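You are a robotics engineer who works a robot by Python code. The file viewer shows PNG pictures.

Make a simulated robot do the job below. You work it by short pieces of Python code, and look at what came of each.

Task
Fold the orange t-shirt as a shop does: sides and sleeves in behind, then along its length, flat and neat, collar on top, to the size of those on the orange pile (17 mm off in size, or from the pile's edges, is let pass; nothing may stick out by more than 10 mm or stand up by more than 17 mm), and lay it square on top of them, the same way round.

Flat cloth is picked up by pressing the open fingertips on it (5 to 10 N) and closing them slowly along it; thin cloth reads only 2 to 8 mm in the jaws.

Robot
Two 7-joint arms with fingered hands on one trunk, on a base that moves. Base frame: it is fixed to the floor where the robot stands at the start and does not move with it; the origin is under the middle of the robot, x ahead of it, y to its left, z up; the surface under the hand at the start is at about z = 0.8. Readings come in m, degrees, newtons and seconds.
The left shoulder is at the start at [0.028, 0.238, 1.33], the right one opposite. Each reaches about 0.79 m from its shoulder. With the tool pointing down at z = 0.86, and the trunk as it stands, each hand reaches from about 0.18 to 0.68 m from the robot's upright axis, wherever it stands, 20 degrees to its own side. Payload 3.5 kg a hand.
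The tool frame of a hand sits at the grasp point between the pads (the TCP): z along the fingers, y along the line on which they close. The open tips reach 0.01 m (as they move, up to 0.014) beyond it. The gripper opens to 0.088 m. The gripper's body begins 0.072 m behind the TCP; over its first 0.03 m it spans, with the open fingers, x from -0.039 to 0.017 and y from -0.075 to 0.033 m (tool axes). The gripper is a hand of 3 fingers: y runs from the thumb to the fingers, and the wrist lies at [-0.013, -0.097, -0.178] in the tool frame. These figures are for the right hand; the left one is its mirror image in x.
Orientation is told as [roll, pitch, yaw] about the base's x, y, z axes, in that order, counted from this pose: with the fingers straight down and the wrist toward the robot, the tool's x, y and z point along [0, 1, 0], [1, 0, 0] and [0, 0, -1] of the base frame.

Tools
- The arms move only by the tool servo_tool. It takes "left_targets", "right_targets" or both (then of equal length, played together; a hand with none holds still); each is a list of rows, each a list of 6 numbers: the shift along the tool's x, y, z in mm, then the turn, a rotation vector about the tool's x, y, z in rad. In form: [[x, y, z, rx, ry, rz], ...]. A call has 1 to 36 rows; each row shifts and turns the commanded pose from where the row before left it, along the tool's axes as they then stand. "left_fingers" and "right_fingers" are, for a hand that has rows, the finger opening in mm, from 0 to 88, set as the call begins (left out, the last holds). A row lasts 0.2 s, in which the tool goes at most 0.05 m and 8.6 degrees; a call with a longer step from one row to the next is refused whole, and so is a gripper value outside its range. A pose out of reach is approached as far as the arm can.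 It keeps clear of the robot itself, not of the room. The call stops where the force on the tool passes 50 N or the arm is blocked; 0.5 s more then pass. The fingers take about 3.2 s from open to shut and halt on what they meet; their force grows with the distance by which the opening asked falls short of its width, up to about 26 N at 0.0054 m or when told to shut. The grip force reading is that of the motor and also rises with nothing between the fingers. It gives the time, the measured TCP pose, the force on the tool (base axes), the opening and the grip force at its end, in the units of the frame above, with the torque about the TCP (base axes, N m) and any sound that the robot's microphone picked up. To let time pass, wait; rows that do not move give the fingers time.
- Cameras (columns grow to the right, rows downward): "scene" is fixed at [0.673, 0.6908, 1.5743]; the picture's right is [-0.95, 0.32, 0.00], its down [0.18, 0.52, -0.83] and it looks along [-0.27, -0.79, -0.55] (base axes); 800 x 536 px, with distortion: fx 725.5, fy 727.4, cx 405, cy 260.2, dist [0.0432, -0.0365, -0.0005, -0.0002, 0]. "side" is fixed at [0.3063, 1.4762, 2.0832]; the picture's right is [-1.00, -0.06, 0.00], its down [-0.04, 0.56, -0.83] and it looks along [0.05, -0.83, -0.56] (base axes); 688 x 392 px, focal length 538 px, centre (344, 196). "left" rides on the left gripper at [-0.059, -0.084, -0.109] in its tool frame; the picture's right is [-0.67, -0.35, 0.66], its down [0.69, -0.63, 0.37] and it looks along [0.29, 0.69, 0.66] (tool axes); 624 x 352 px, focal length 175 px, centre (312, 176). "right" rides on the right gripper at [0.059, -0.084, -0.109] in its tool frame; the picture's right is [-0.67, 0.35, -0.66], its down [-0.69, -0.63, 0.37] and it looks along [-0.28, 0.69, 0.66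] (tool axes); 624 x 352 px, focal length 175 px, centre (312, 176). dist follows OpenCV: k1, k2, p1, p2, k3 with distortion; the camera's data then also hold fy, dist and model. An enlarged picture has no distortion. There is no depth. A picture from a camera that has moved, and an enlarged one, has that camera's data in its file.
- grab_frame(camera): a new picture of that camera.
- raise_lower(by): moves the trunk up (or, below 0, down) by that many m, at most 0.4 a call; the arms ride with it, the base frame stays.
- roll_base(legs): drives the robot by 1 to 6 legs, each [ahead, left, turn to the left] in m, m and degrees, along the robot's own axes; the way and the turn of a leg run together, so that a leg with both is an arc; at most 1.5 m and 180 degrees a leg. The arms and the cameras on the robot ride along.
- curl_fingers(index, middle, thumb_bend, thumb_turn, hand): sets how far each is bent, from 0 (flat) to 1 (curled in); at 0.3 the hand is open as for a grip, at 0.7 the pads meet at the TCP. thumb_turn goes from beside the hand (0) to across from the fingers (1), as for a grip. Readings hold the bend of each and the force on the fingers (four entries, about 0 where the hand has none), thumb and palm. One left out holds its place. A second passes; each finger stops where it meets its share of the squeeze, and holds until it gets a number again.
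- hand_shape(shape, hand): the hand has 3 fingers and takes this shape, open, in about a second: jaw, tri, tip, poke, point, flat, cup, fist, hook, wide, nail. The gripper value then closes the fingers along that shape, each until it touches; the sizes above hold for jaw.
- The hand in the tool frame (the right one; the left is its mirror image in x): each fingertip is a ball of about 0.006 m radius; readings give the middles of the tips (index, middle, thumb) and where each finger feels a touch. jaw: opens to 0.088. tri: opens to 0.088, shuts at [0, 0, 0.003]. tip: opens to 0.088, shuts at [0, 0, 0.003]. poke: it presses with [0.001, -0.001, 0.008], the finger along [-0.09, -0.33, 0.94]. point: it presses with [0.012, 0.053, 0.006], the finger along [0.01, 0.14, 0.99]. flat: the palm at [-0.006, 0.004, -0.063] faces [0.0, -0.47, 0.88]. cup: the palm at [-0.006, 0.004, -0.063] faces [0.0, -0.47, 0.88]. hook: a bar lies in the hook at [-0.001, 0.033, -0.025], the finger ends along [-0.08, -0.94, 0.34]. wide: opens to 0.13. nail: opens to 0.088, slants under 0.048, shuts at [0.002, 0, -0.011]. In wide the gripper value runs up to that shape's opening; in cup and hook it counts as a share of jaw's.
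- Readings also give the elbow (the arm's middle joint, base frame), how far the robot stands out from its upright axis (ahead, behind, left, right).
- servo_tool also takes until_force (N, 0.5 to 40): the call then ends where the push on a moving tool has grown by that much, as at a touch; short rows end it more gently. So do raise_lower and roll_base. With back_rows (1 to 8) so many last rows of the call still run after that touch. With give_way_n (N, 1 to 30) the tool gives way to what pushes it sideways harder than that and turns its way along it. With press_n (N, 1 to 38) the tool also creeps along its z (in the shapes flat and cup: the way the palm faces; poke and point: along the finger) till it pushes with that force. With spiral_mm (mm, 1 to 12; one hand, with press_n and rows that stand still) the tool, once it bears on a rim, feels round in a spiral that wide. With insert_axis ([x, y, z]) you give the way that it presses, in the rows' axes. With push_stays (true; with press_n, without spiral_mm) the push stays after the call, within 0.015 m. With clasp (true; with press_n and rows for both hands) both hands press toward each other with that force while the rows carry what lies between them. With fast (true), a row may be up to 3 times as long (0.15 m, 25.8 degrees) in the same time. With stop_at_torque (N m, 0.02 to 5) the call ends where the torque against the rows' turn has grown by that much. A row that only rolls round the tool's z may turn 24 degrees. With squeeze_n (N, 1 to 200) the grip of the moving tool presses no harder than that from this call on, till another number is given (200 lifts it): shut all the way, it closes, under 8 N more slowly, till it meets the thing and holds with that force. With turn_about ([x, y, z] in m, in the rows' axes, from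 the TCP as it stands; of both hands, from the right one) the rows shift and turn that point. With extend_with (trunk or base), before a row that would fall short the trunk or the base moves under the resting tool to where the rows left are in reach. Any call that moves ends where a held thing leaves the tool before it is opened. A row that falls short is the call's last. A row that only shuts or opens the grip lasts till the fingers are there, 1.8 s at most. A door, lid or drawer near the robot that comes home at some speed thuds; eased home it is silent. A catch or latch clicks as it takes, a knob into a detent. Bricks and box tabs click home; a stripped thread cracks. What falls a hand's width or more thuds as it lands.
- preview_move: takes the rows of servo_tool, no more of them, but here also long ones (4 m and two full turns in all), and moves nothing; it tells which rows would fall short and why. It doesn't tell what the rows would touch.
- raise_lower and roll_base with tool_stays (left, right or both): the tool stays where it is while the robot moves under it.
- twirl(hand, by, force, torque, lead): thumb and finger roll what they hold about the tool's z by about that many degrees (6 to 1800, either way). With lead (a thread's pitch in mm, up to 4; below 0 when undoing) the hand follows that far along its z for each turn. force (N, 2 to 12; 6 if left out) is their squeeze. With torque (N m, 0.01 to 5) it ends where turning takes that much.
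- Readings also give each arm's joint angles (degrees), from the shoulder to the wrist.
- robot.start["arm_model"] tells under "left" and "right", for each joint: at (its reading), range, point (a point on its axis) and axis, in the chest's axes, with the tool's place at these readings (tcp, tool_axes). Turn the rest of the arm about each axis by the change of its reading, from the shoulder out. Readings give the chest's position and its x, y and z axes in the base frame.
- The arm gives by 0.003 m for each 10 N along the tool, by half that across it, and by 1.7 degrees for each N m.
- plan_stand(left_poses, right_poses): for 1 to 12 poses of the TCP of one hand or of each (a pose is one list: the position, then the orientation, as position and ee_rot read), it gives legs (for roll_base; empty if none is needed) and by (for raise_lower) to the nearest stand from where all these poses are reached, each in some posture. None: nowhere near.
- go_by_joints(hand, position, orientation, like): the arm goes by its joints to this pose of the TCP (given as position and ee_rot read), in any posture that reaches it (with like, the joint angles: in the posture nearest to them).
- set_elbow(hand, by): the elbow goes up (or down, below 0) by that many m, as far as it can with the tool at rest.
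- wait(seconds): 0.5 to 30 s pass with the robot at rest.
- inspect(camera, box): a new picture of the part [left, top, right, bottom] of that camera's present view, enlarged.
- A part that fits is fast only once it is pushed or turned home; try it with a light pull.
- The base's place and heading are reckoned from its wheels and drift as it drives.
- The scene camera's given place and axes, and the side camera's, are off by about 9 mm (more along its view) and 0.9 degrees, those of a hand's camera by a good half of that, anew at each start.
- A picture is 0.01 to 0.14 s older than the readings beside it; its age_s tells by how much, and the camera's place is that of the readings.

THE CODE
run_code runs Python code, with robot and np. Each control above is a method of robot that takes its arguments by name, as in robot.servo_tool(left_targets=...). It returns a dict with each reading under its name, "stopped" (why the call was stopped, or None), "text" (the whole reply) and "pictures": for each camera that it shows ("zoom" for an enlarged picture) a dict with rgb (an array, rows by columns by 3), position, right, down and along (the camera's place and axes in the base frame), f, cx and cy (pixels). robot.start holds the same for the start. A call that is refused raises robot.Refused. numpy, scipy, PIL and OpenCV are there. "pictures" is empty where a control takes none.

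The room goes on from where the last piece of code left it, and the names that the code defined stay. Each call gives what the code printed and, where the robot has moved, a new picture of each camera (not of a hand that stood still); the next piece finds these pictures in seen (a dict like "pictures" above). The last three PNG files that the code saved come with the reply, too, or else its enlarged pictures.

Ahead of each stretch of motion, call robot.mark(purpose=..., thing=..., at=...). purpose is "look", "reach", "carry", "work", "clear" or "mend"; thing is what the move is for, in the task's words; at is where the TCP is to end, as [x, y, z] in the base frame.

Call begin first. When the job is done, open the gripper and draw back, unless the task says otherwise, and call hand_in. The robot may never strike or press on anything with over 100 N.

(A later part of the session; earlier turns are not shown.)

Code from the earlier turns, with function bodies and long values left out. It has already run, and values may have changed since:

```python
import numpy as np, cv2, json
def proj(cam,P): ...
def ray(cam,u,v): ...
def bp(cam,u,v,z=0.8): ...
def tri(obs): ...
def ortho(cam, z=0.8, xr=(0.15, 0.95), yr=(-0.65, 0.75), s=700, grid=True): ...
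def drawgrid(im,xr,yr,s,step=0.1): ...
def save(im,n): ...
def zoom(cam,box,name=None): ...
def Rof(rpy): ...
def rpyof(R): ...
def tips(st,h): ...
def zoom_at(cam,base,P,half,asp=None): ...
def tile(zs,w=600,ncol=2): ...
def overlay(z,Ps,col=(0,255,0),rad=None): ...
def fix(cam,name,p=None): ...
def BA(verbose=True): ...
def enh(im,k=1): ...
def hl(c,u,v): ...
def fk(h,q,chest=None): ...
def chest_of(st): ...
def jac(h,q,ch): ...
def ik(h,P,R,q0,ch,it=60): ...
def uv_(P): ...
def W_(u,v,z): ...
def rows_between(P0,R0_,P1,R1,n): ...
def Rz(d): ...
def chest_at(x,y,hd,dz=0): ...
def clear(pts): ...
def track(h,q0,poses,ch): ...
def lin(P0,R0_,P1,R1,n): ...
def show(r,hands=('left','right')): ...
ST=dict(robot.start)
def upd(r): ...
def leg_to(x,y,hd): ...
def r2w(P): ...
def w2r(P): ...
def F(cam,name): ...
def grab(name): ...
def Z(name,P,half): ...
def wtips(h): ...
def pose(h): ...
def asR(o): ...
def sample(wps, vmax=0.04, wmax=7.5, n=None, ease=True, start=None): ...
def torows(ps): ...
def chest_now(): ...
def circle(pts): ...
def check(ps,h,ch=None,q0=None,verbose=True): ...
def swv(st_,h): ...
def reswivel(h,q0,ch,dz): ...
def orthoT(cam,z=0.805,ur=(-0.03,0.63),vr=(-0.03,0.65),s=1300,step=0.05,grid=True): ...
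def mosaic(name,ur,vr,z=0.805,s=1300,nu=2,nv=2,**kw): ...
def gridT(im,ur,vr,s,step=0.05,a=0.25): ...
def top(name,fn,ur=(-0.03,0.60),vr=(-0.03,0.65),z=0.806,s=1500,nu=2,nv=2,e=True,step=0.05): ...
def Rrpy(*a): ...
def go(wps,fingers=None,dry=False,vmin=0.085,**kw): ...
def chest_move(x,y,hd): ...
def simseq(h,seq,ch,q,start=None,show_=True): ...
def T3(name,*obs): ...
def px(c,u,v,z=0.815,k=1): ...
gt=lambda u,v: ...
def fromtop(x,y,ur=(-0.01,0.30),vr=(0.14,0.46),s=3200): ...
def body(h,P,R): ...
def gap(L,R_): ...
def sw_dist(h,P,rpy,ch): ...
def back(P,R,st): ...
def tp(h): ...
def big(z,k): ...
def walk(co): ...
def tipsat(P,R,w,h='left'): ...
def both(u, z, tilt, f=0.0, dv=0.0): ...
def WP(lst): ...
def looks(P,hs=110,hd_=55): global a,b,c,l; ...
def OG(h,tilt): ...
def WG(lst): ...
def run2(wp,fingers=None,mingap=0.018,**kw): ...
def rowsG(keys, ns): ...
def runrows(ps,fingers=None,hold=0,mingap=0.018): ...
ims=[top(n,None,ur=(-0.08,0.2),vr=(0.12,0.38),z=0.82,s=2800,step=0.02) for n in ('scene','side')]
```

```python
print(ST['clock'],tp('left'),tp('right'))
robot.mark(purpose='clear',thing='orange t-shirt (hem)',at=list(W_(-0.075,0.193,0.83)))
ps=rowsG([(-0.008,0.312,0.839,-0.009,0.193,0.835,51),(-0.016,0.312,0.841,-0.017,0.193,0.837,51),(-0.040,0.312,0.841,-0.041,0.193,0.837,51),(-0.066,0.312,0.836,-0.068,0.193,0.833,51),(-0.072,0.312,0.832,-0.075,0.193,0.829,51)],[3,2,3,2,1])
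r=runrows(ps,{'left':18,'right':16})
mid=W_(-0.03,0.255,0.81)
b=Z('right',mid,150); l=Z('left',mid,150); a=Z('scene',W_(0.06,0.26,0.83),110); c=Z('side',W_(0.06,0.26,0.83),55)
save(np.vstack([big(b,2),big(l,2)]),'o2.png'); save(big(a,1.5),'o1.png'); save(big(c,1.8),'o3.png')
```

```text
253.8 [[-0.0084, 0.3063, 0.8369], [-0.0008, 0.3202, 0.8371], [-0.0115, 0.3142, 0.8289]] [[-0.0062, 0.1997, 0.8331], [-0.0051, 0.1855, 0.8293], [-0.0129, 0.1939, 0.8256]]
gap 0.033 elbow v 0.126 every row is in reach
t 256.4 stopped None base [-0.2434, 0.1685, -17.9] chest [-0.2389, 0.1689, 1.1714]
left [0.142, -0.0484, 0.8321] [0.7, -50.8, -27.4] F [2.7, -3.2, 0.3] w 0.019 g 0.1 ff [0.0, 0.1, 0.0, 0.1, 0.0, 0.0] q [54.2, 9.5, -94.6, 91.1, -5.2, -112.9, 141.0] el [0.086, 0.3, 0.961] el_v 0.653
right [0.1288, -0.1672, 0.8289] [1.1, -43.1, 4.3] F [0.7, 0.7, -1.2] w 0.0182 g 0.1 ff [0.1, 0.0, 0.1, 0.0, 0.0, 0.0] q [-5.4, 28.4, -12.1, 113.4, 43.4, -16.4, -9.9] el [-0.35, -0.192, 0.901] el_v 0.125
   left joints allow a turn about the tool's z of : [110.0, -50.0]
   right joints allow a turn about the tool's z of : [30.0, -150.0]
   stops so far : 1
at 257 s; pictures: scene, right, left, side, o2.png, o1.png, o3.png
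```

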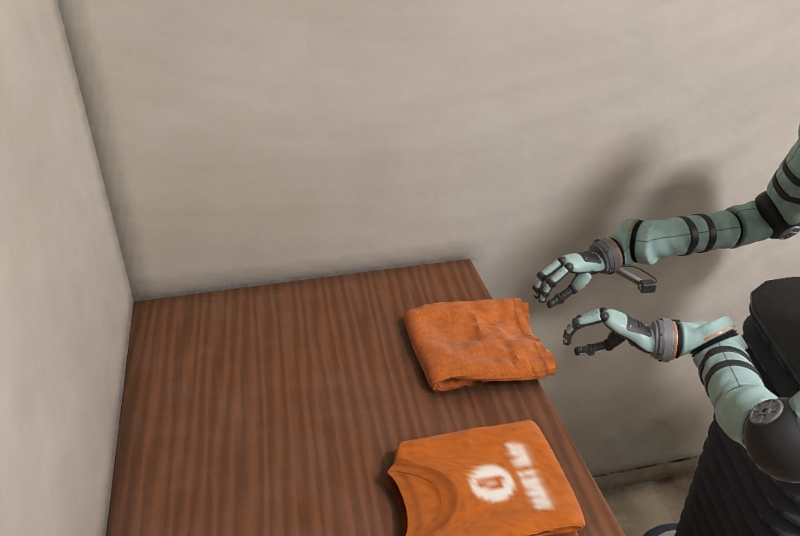

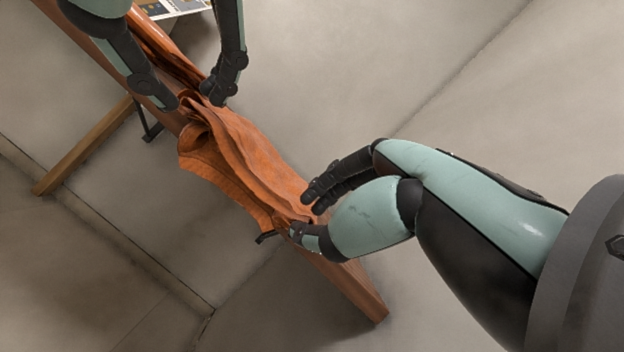

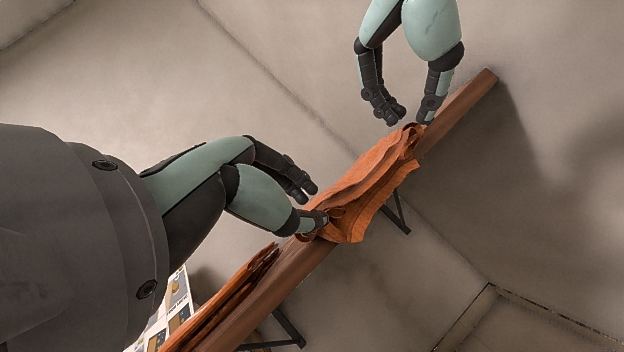

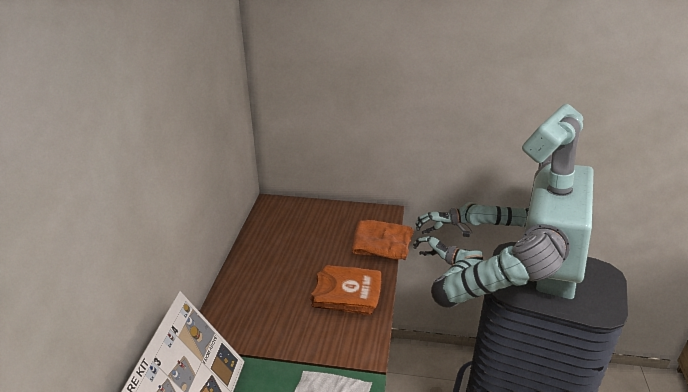

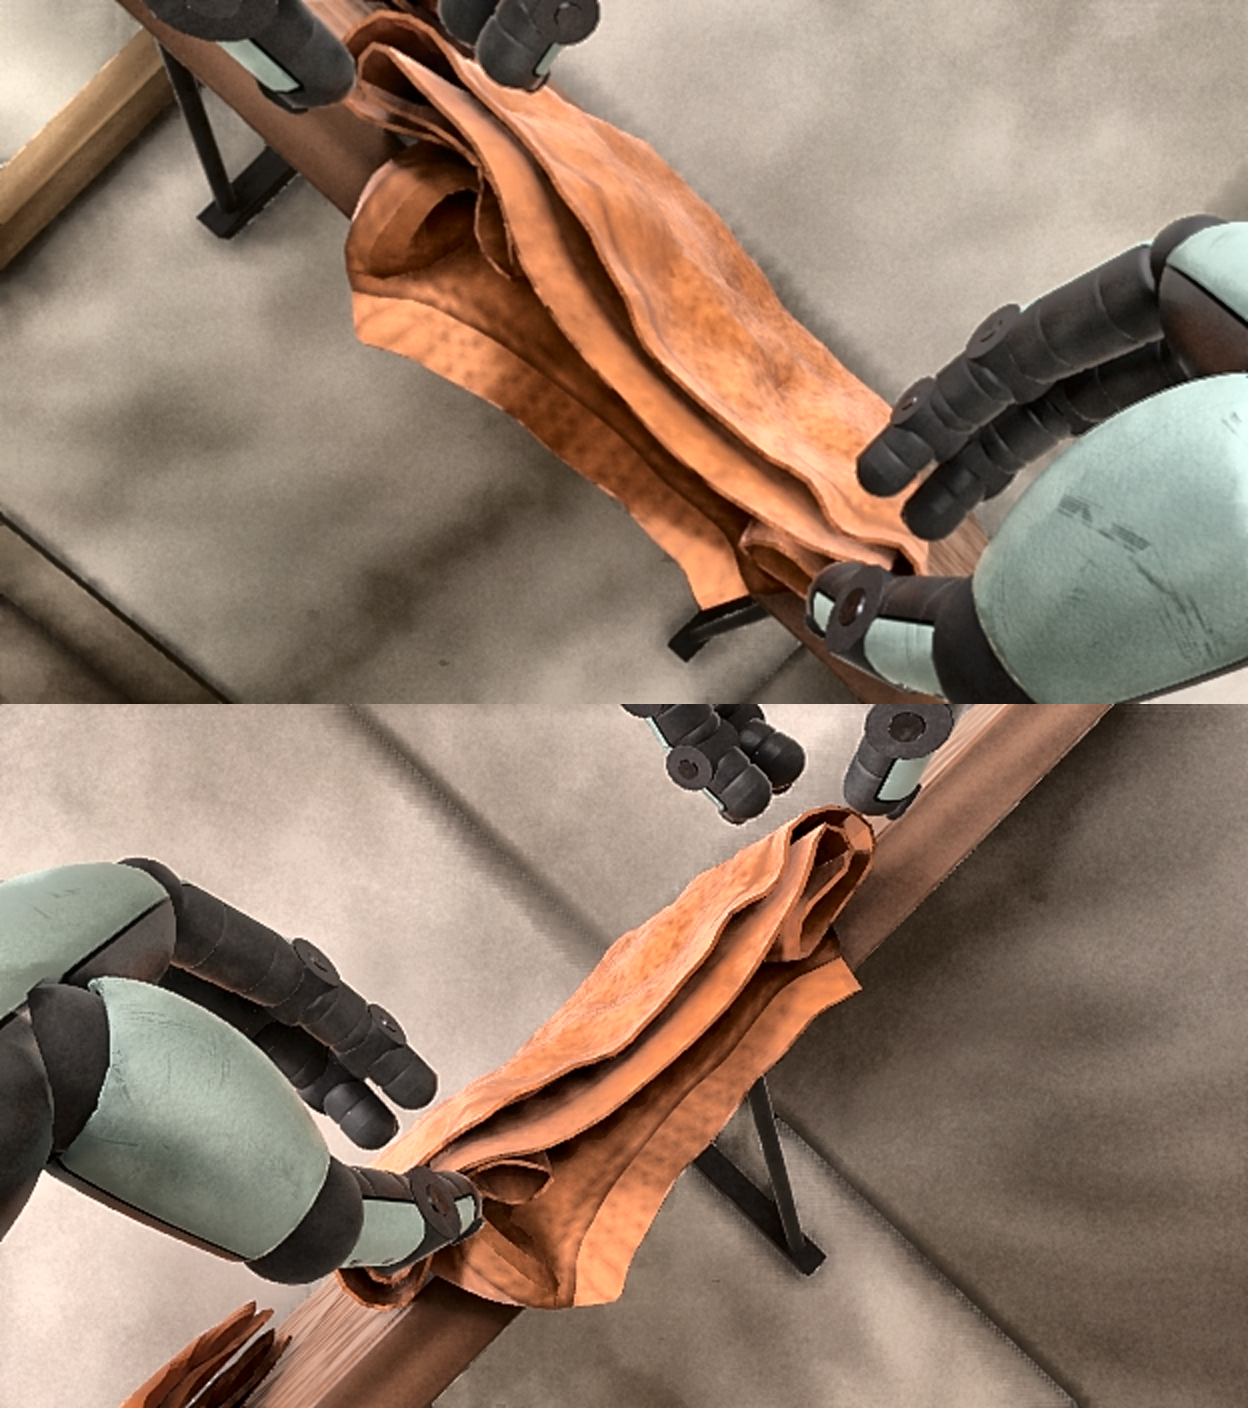

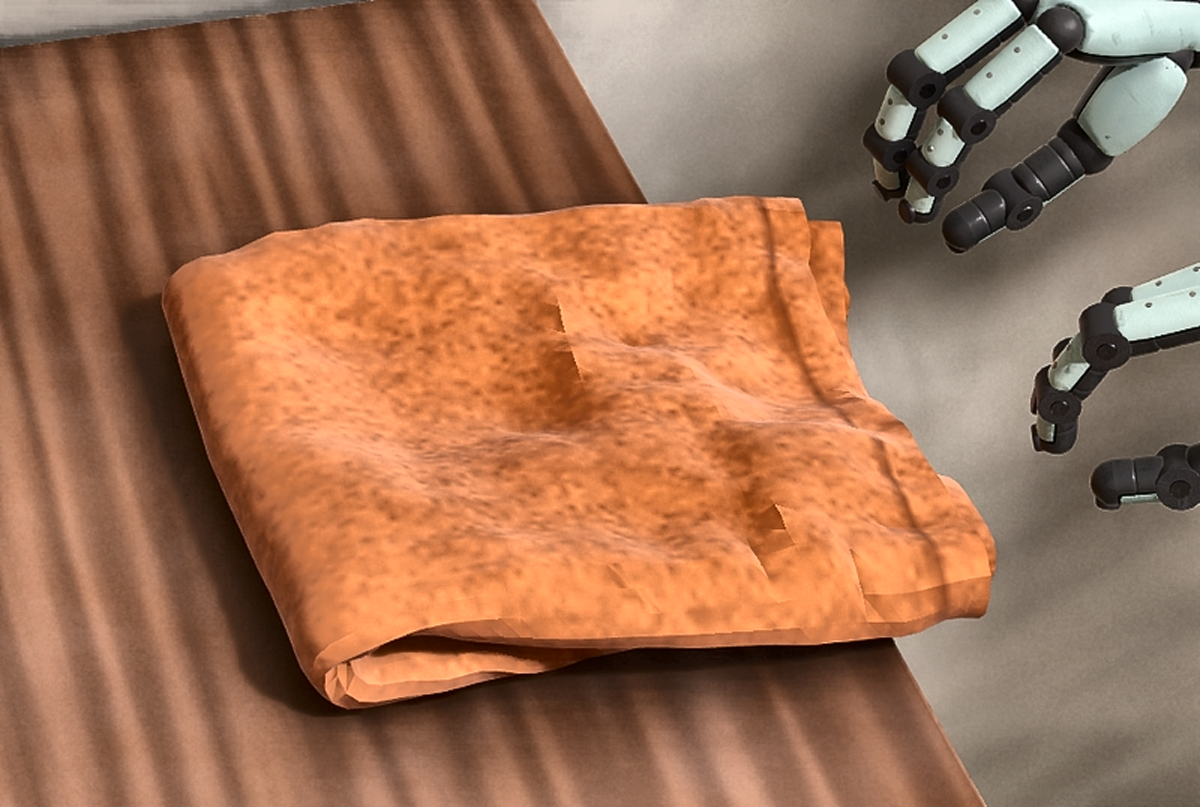

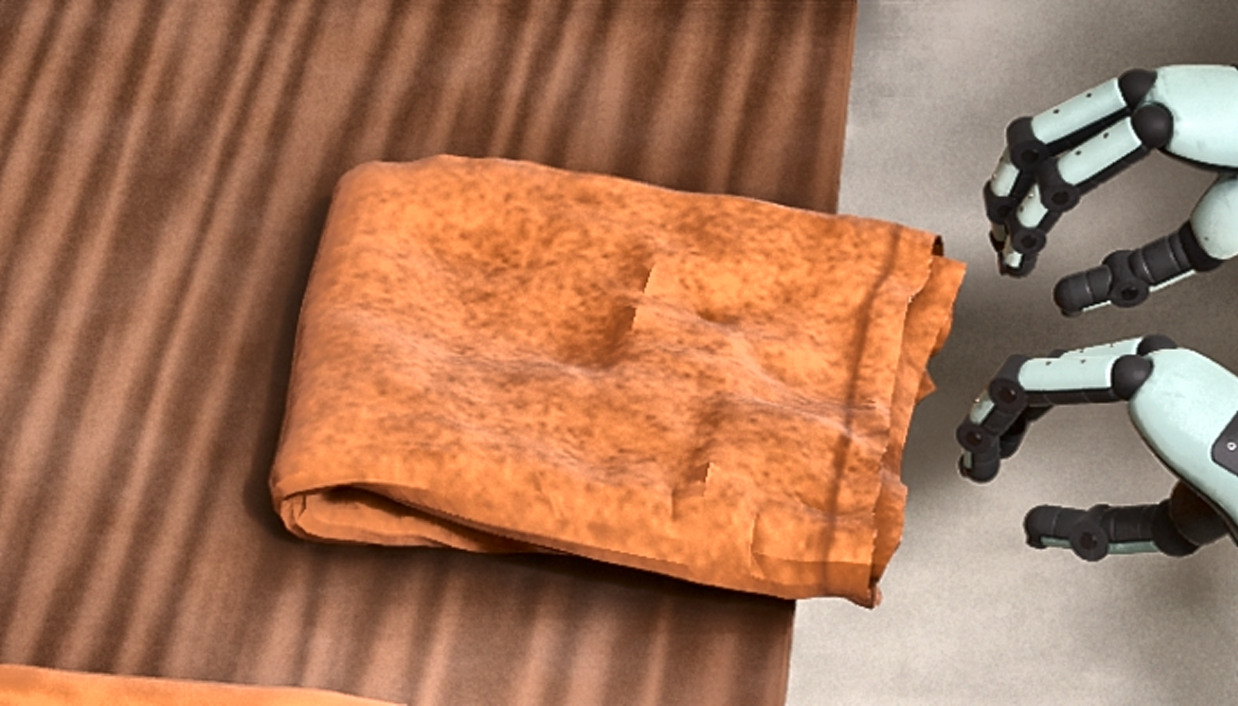

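```python
k_=2;o7=704
for nm,p1,p2 in (('L neck',(357,341),(622,1302)),('R neck',(702,609),(861,989)),('L shoulder outer',(347,255),(520,1305)),('L band end',(354,291),(575,1305)),('R band end',(748,595),(841,957)),
                 ('R flap end',(745,535),(790,958)),('L flap end',(505,277),(548,1165)),('L roll top',(420,145),(440,1275))):
    T3(nm,(b,p1[0],p1[1],k_),(l,p2[0],p2[1]-o7,k_))
T3('R hem inner corner',(l,825,826-o7,k_),(a,843,222,1.5),(c,965,263,1.8))
T3('R hem top corner',(l,790,825-o7,k_),(a,800,199,1.5),(c,940,236,1.8))
T3('L hem top corner',(b,395,12,k_),(a,991,578,1.5),(c,872,563,1.8))
T3('L hem outer corner',(b,348,45,k_),(a,985,614,1.5),(c,870,598,1.8))
T3('L hem inner corner',(b,372,48,k_),(a,996,555,1.5),(c,903,530,1.8))
ims=[top(n,None,ur=(-0.08,0.2),vr=(0.12,0.38),z=0.82,s=2800,step=0.02) for n in ('scene','side')]
save(np.hstack(ims),'o3.png')
b0=Z('right',W_(0.0,0.25,0.82),250); l0=Z('left',W_(0.0,0.25,0.82),250)
pz=Z('scene',W_(0.16,0.53,0.82),130); save(big(pz,1.5),'o1.png')
```

```text
L neck [-0.025  0.301] z 0.7665 [0.001 0.001]
R neck [-0.039  0.201] z 0.7816 [0. 0.]
L shoulder outer [-0.018  0.32 ] z 0.7797 [0.002 0.002]
L band end [-0.023  0.31 ] z 0.7736 [0.001 0.001]
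R band end [-0.033  0.194] z 0.7895 [0. 0.]
R flap end [-0.034  0.205] z 0.7993 [0.001 0.001]
L flap end [-0.023  0.289] z 0.8025 [0.001 0.001]
L roll top [-0.003  0.333] z 0.8026 [0.003 0.003]
R hem inner corner [-0.048  0.179] z 0.8188 [0.001 0.    0.001]
R hem top corner [-0.036  0.175] z 0.8256 [0.003 0.002 0.003]
L hem top corner [-0.025  0.348] z 0.8264 [0.003 0.002 0.002]
L hem outer corner [-0.025  0.35 ] z 0.8136 [0.003 0.002 0.003]
L hem inner corner [-0.035  0.334] z 0.8226 [0.003 0.004 0.005]
at 257 s; pictures: o3.png, o1.png
```

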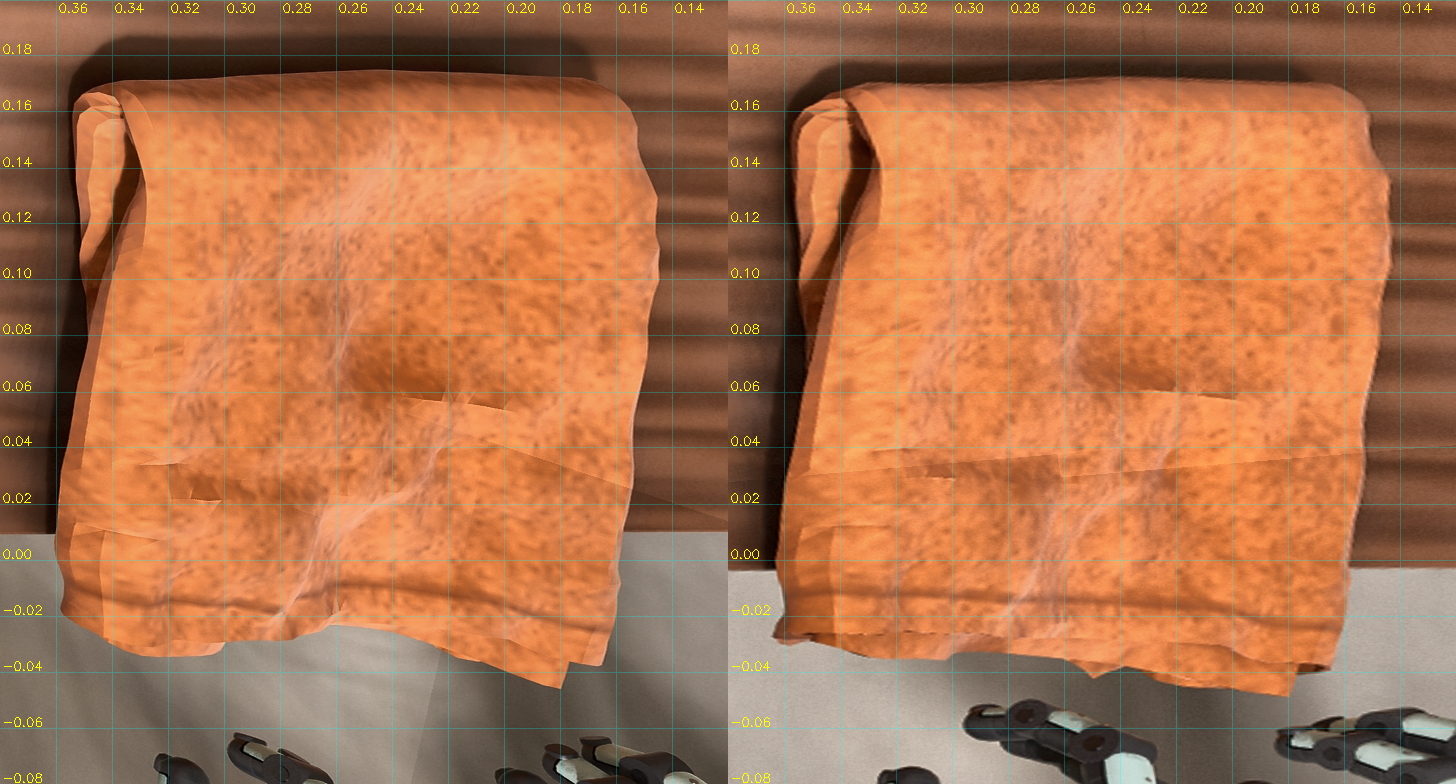

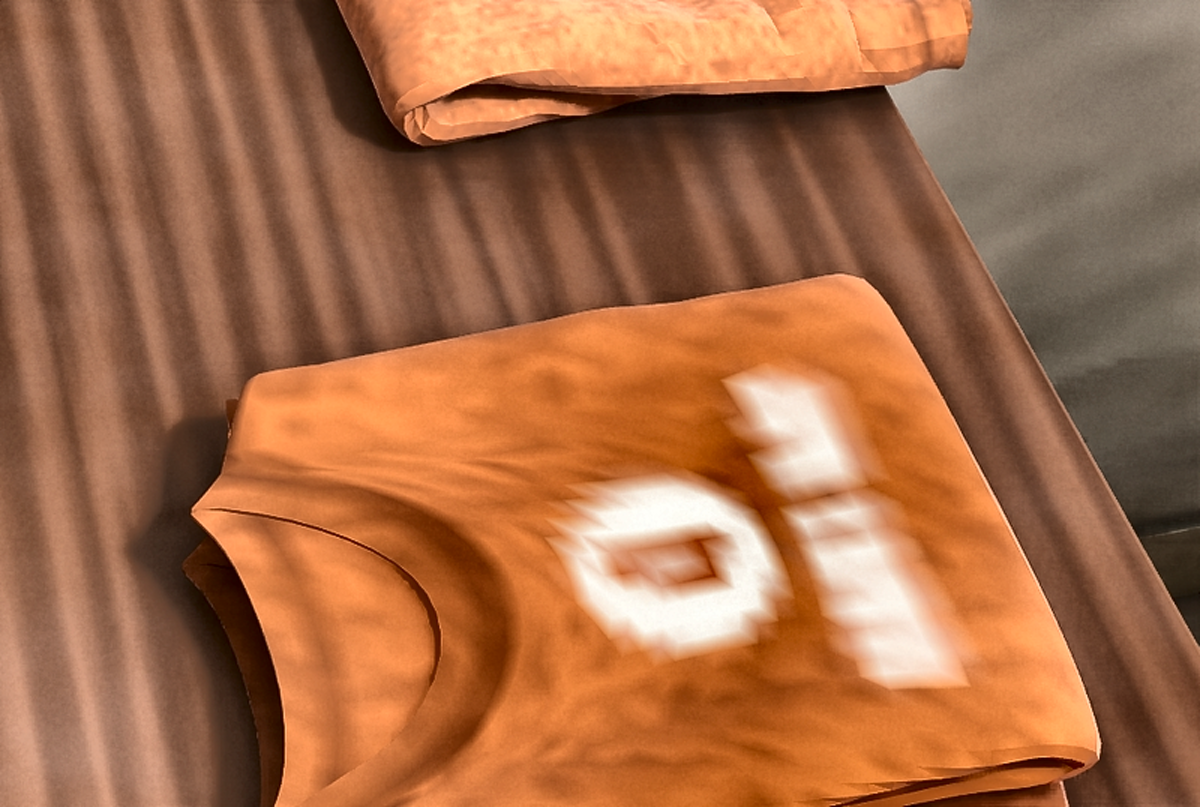

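```python
robot.mark(purpose='mend',thing='orange t-shirt (centre the hem on the shoulders)',at=list(W_(-0.020,0.191,0.82)))
r=run2(WG([(-0.058,0.326,0.823,-0.064,0.191,0.822,51),(-0.036,0.332,0.821,-0.044,0.191,0.820,51),(-0.010,0.332,0.821,-0.020,0.191,0.820,51)]),fingers={'left':46,'right':46},vmax=0.009,wmax=4,quiet=True); print(tp('left'),tp('right'))
looks(W_(-0.01,0.26,0.82),80,40)
b=Z('right',W_(-0.03,0.24,0.82),220); l=Z('left',W_(-0.03,0.28,0.82),220); save(np.vstack([big(b,1.8),big(l,1.8)]),'o2.png')
```

```text
right rows 10 maxerr 0.0001 end q [  5.  27. -14. 102.  44. -15. -10.] elbow [-0.291 -0.199  0.895] min elbow v 0.122 worst-case v -0.009 swivel end 36
left rows 10 maxerr 0.0002 end q [  59.   15.  -96.   86.   -6. -103.  145.] elbow [0.116 0.314 0.985] min elbow v 0.655 worst-case v 0.380 swivel end -79
gap 0.034 every row is in reach
[[0.0068, 0.3197, 0.8407], [0.0127, 0.3324, 0.8412], [-0.0253, 0.3392, 0.7968]] [[0.0016, 0.1994, 0.8358], [0.0039, 0.1863, 0.8368], [-0.0395, 0.1893, 0.7978]]
at 259 s; pictures: scene, right, left, side, o1.png, o3.png, o2.png
```

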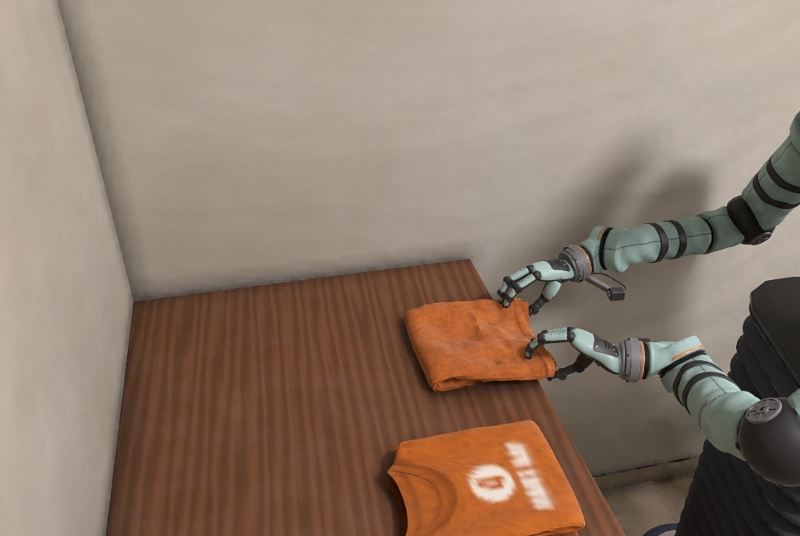

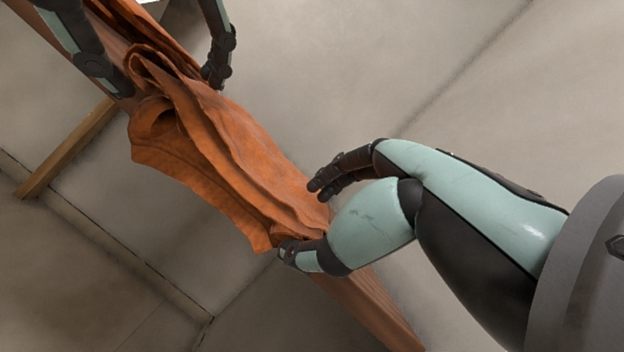

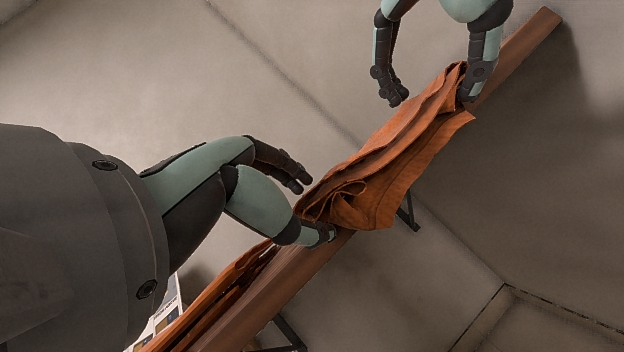

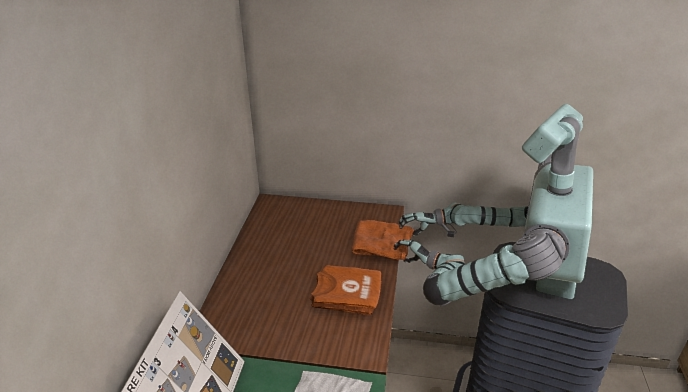

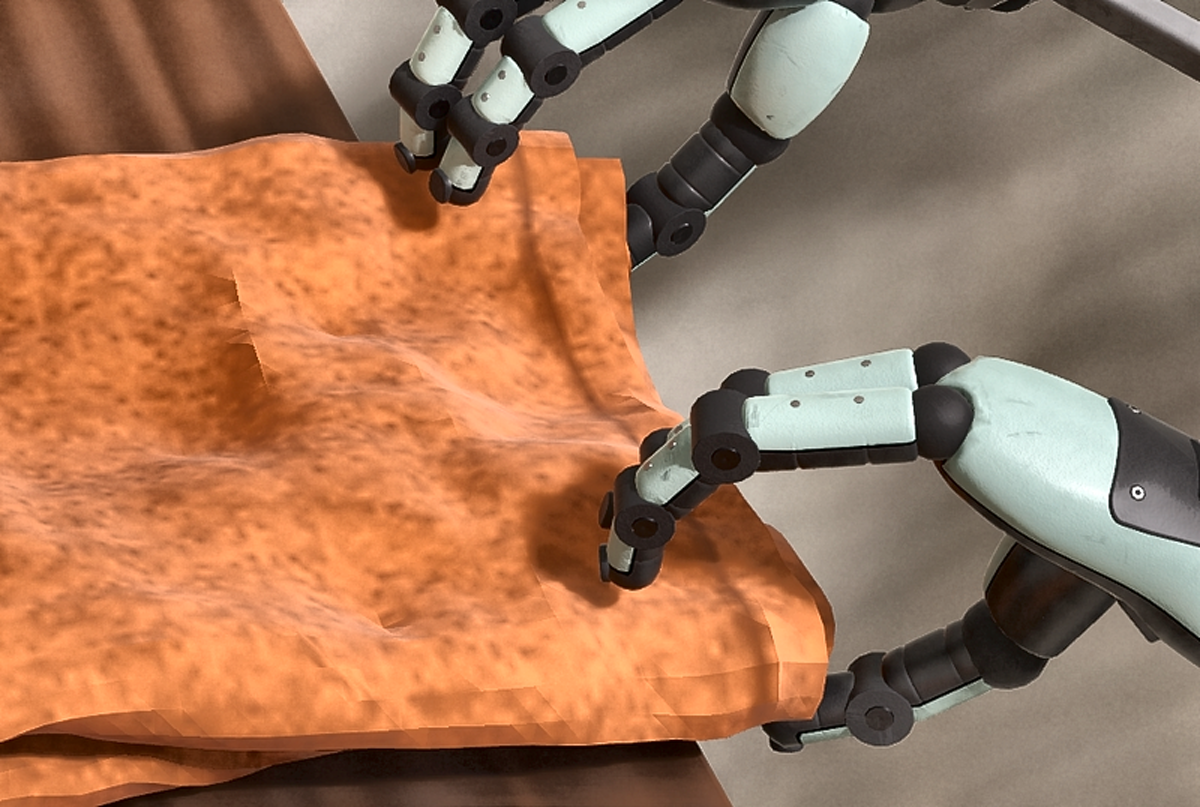

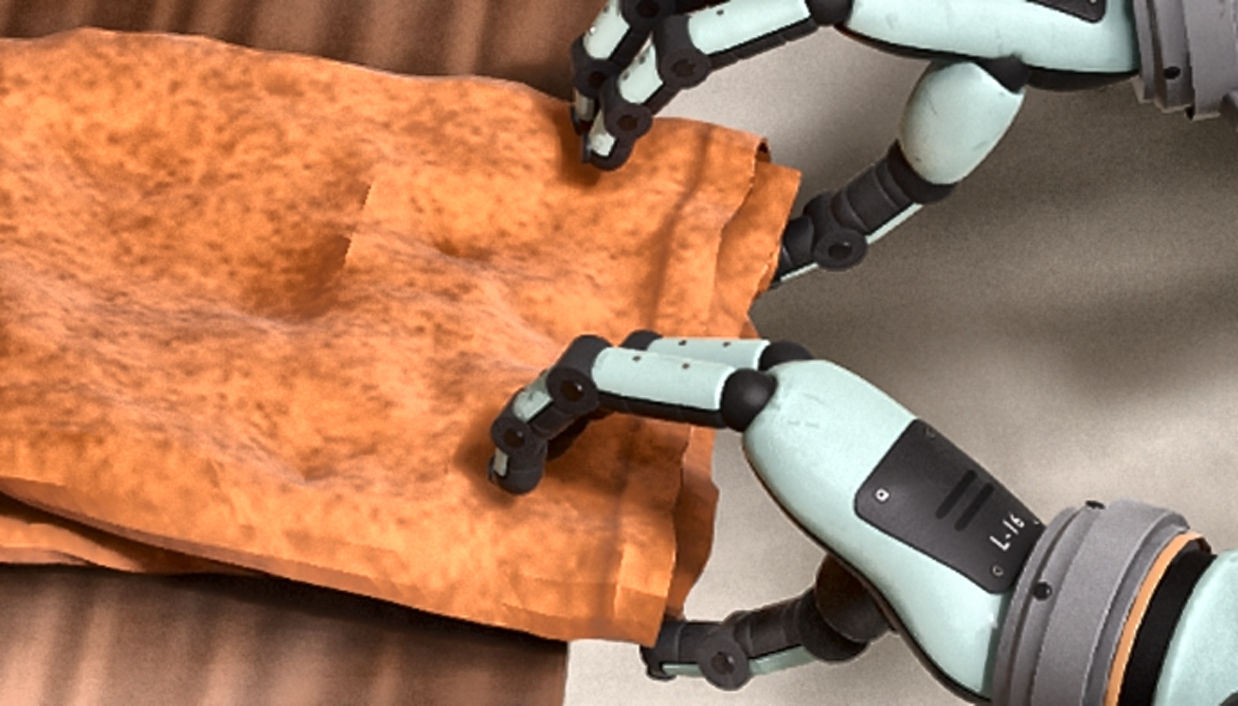

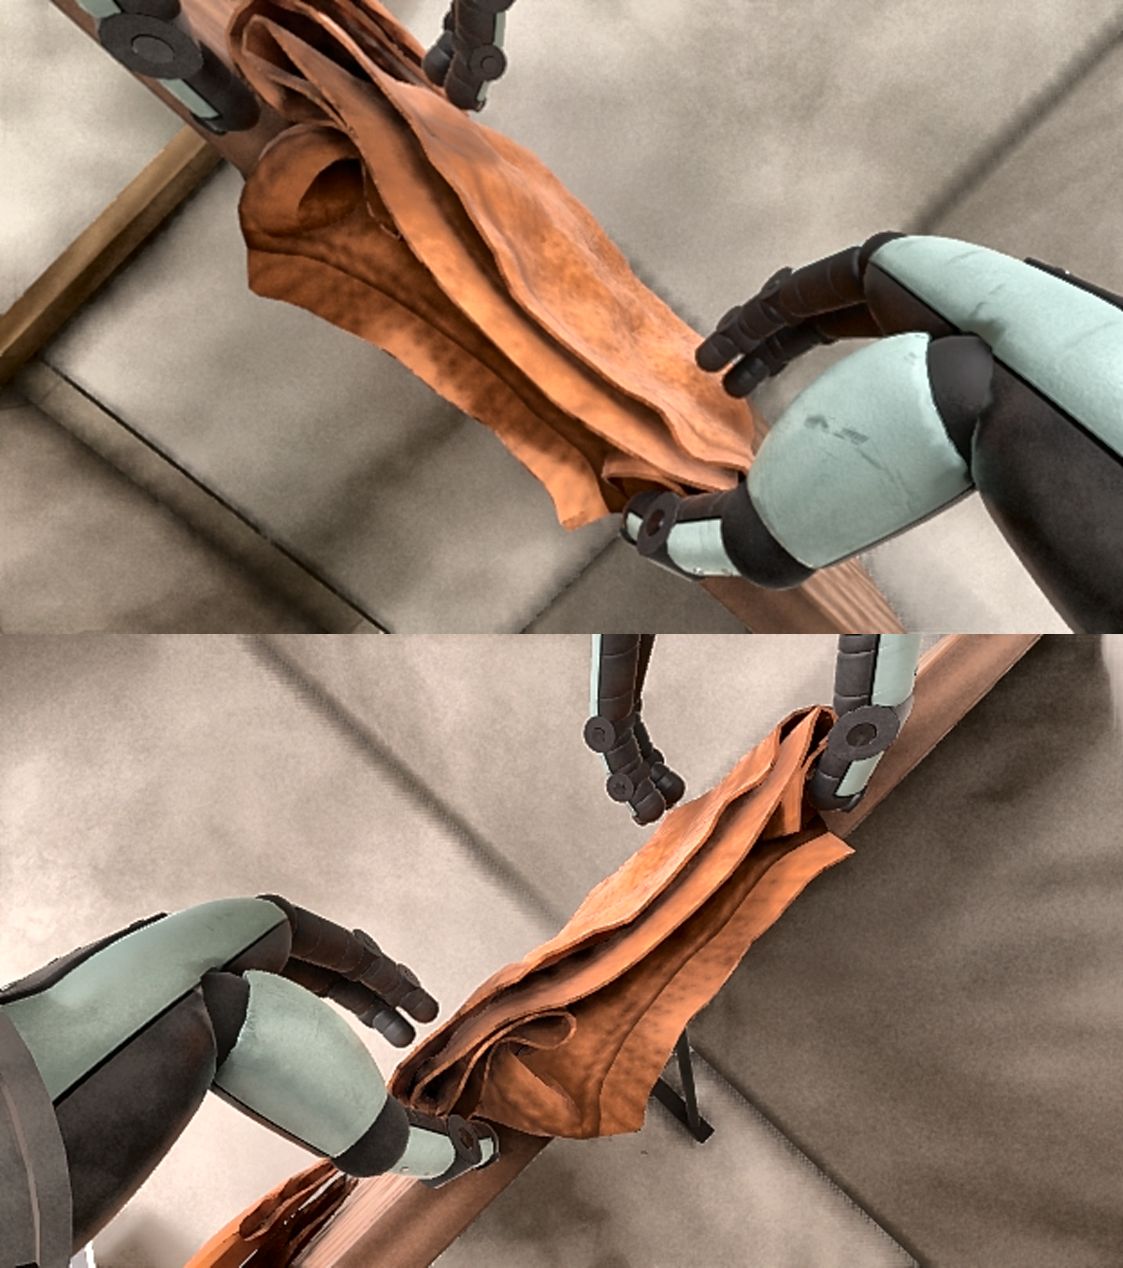

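```python
print(tp('left'),tp('right'))
```

```text
[[0.0068, 0.3197, 0.8407], [0.0127, 0.3324, 0.8412], [-0.0253, 0.3392, 0.7968]] [[0.0016, 0.1994, 0.8358], [0.0039, 0.1863, 0.8368], [-0.0395, 0.1893, 0.7978]]
at 259 s; pictures: none, as the robot has not moved
```

```python
looks(W_(0.03,0.26,0.82))
```

```text
at 259 s; pictures: o1.png, o3.png, o2.png
```

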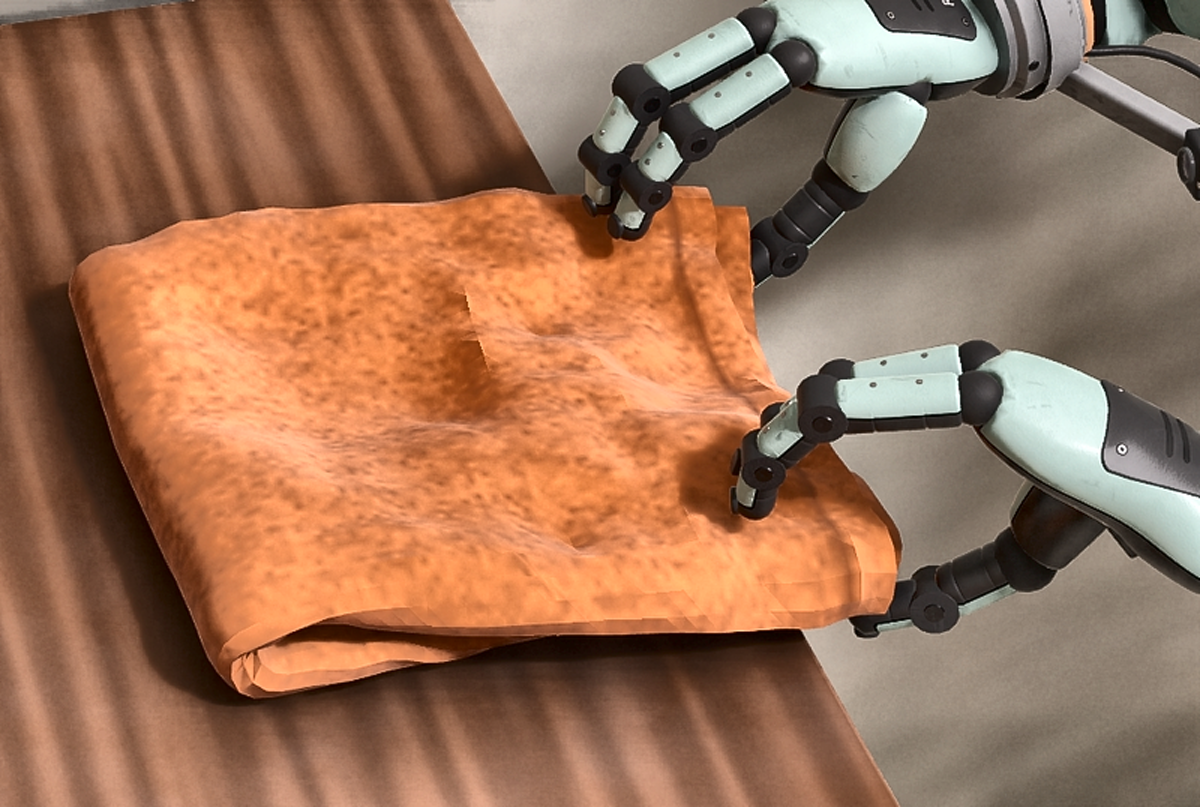

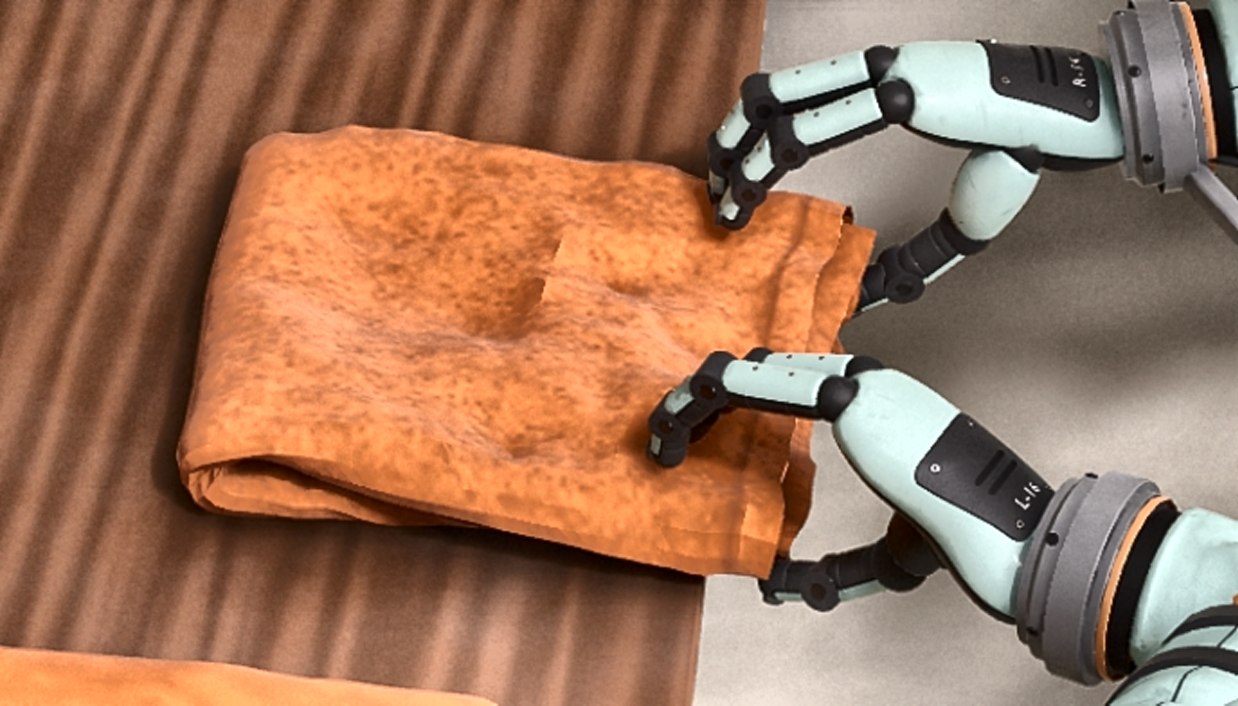

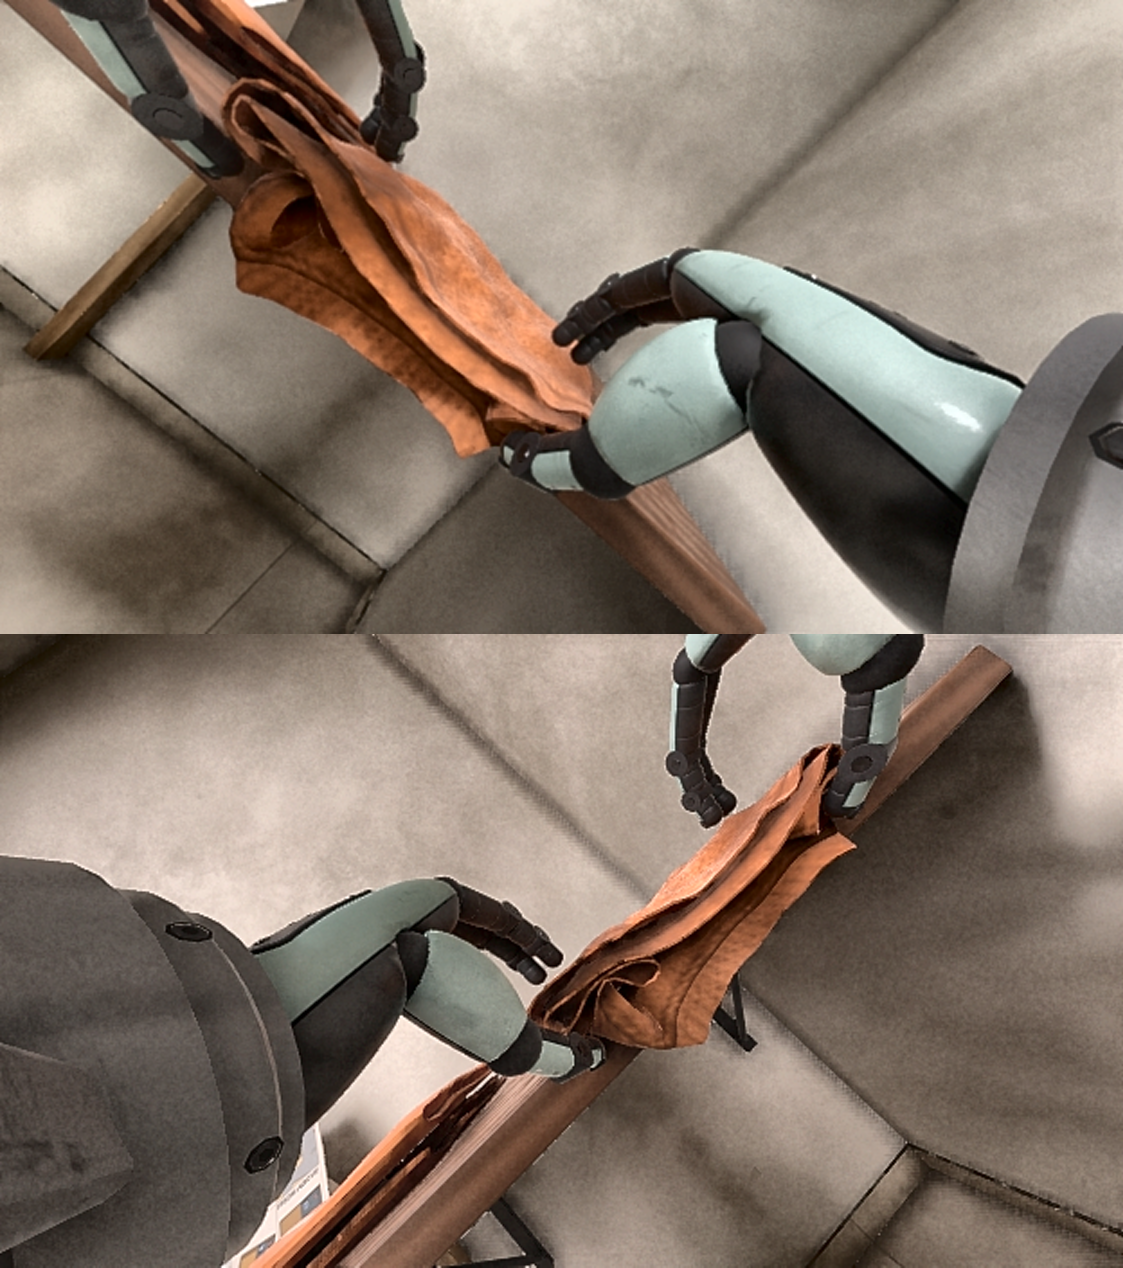

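```python
robot.mark(purpose='mend',thing='orange t-shirt hem',at=[float(x) for x in W_(-0.015,0.25,0.83)])
r=runrows(rowsG([(-0.010,0.331,0.827,-0.022,0.191,0.827,51)],[8]),{'left':0,'right':0},hold=2)
looks(W_(0.03,0.26,0.82))
```

```text
gap 0.056 elbow v 0.122 every row is in reach
t 261.3 stopped None base [-0.2434, 0.1685, -17.9] chest [-0.2383, 0.1689, 1.171]
left [0.2065, -0.0349, 0.8263] [0.8, -51.1, -28.0] F [-0.2, -2.8, -0.9] w 0.0 g 26.1 ff [0.1, 0.0, 0.0, 0.1, 0.0, 0.1] q [59.1, 15.5, -95.5, 88.0, -6.2, -103.4, 143.3] el [0.115, 0.316, 0.986] el_v 0.671
right [0.1818, -0.1729, 0.8274] [1.4, -43.1, 4.1] F [0.4, 0.4, 0.0] w 0.0 g 8.3 ff [0.0, 0.0, 0.0, 0.1, 0.0, 0.1] q [3.9, 25.9, -12.6, 104.9, 44.8, -18.1, -10.5] el [-0.297, -0.195, 0.893] el_v 0.126
   left_mean force : [-0.27, -2.72, -0.93]
   right_mean force : [0.27, 0.58, 0.11]
   left joints allow a turn about the tool's z of : [130.0, -60.0]
   right joints allow a turn about the tool's z of : [30.0, -260.0]
   stops so far : 1
at 263 s; pictures: scene, right, left, side, o1.png, o3.png, o2.png
```

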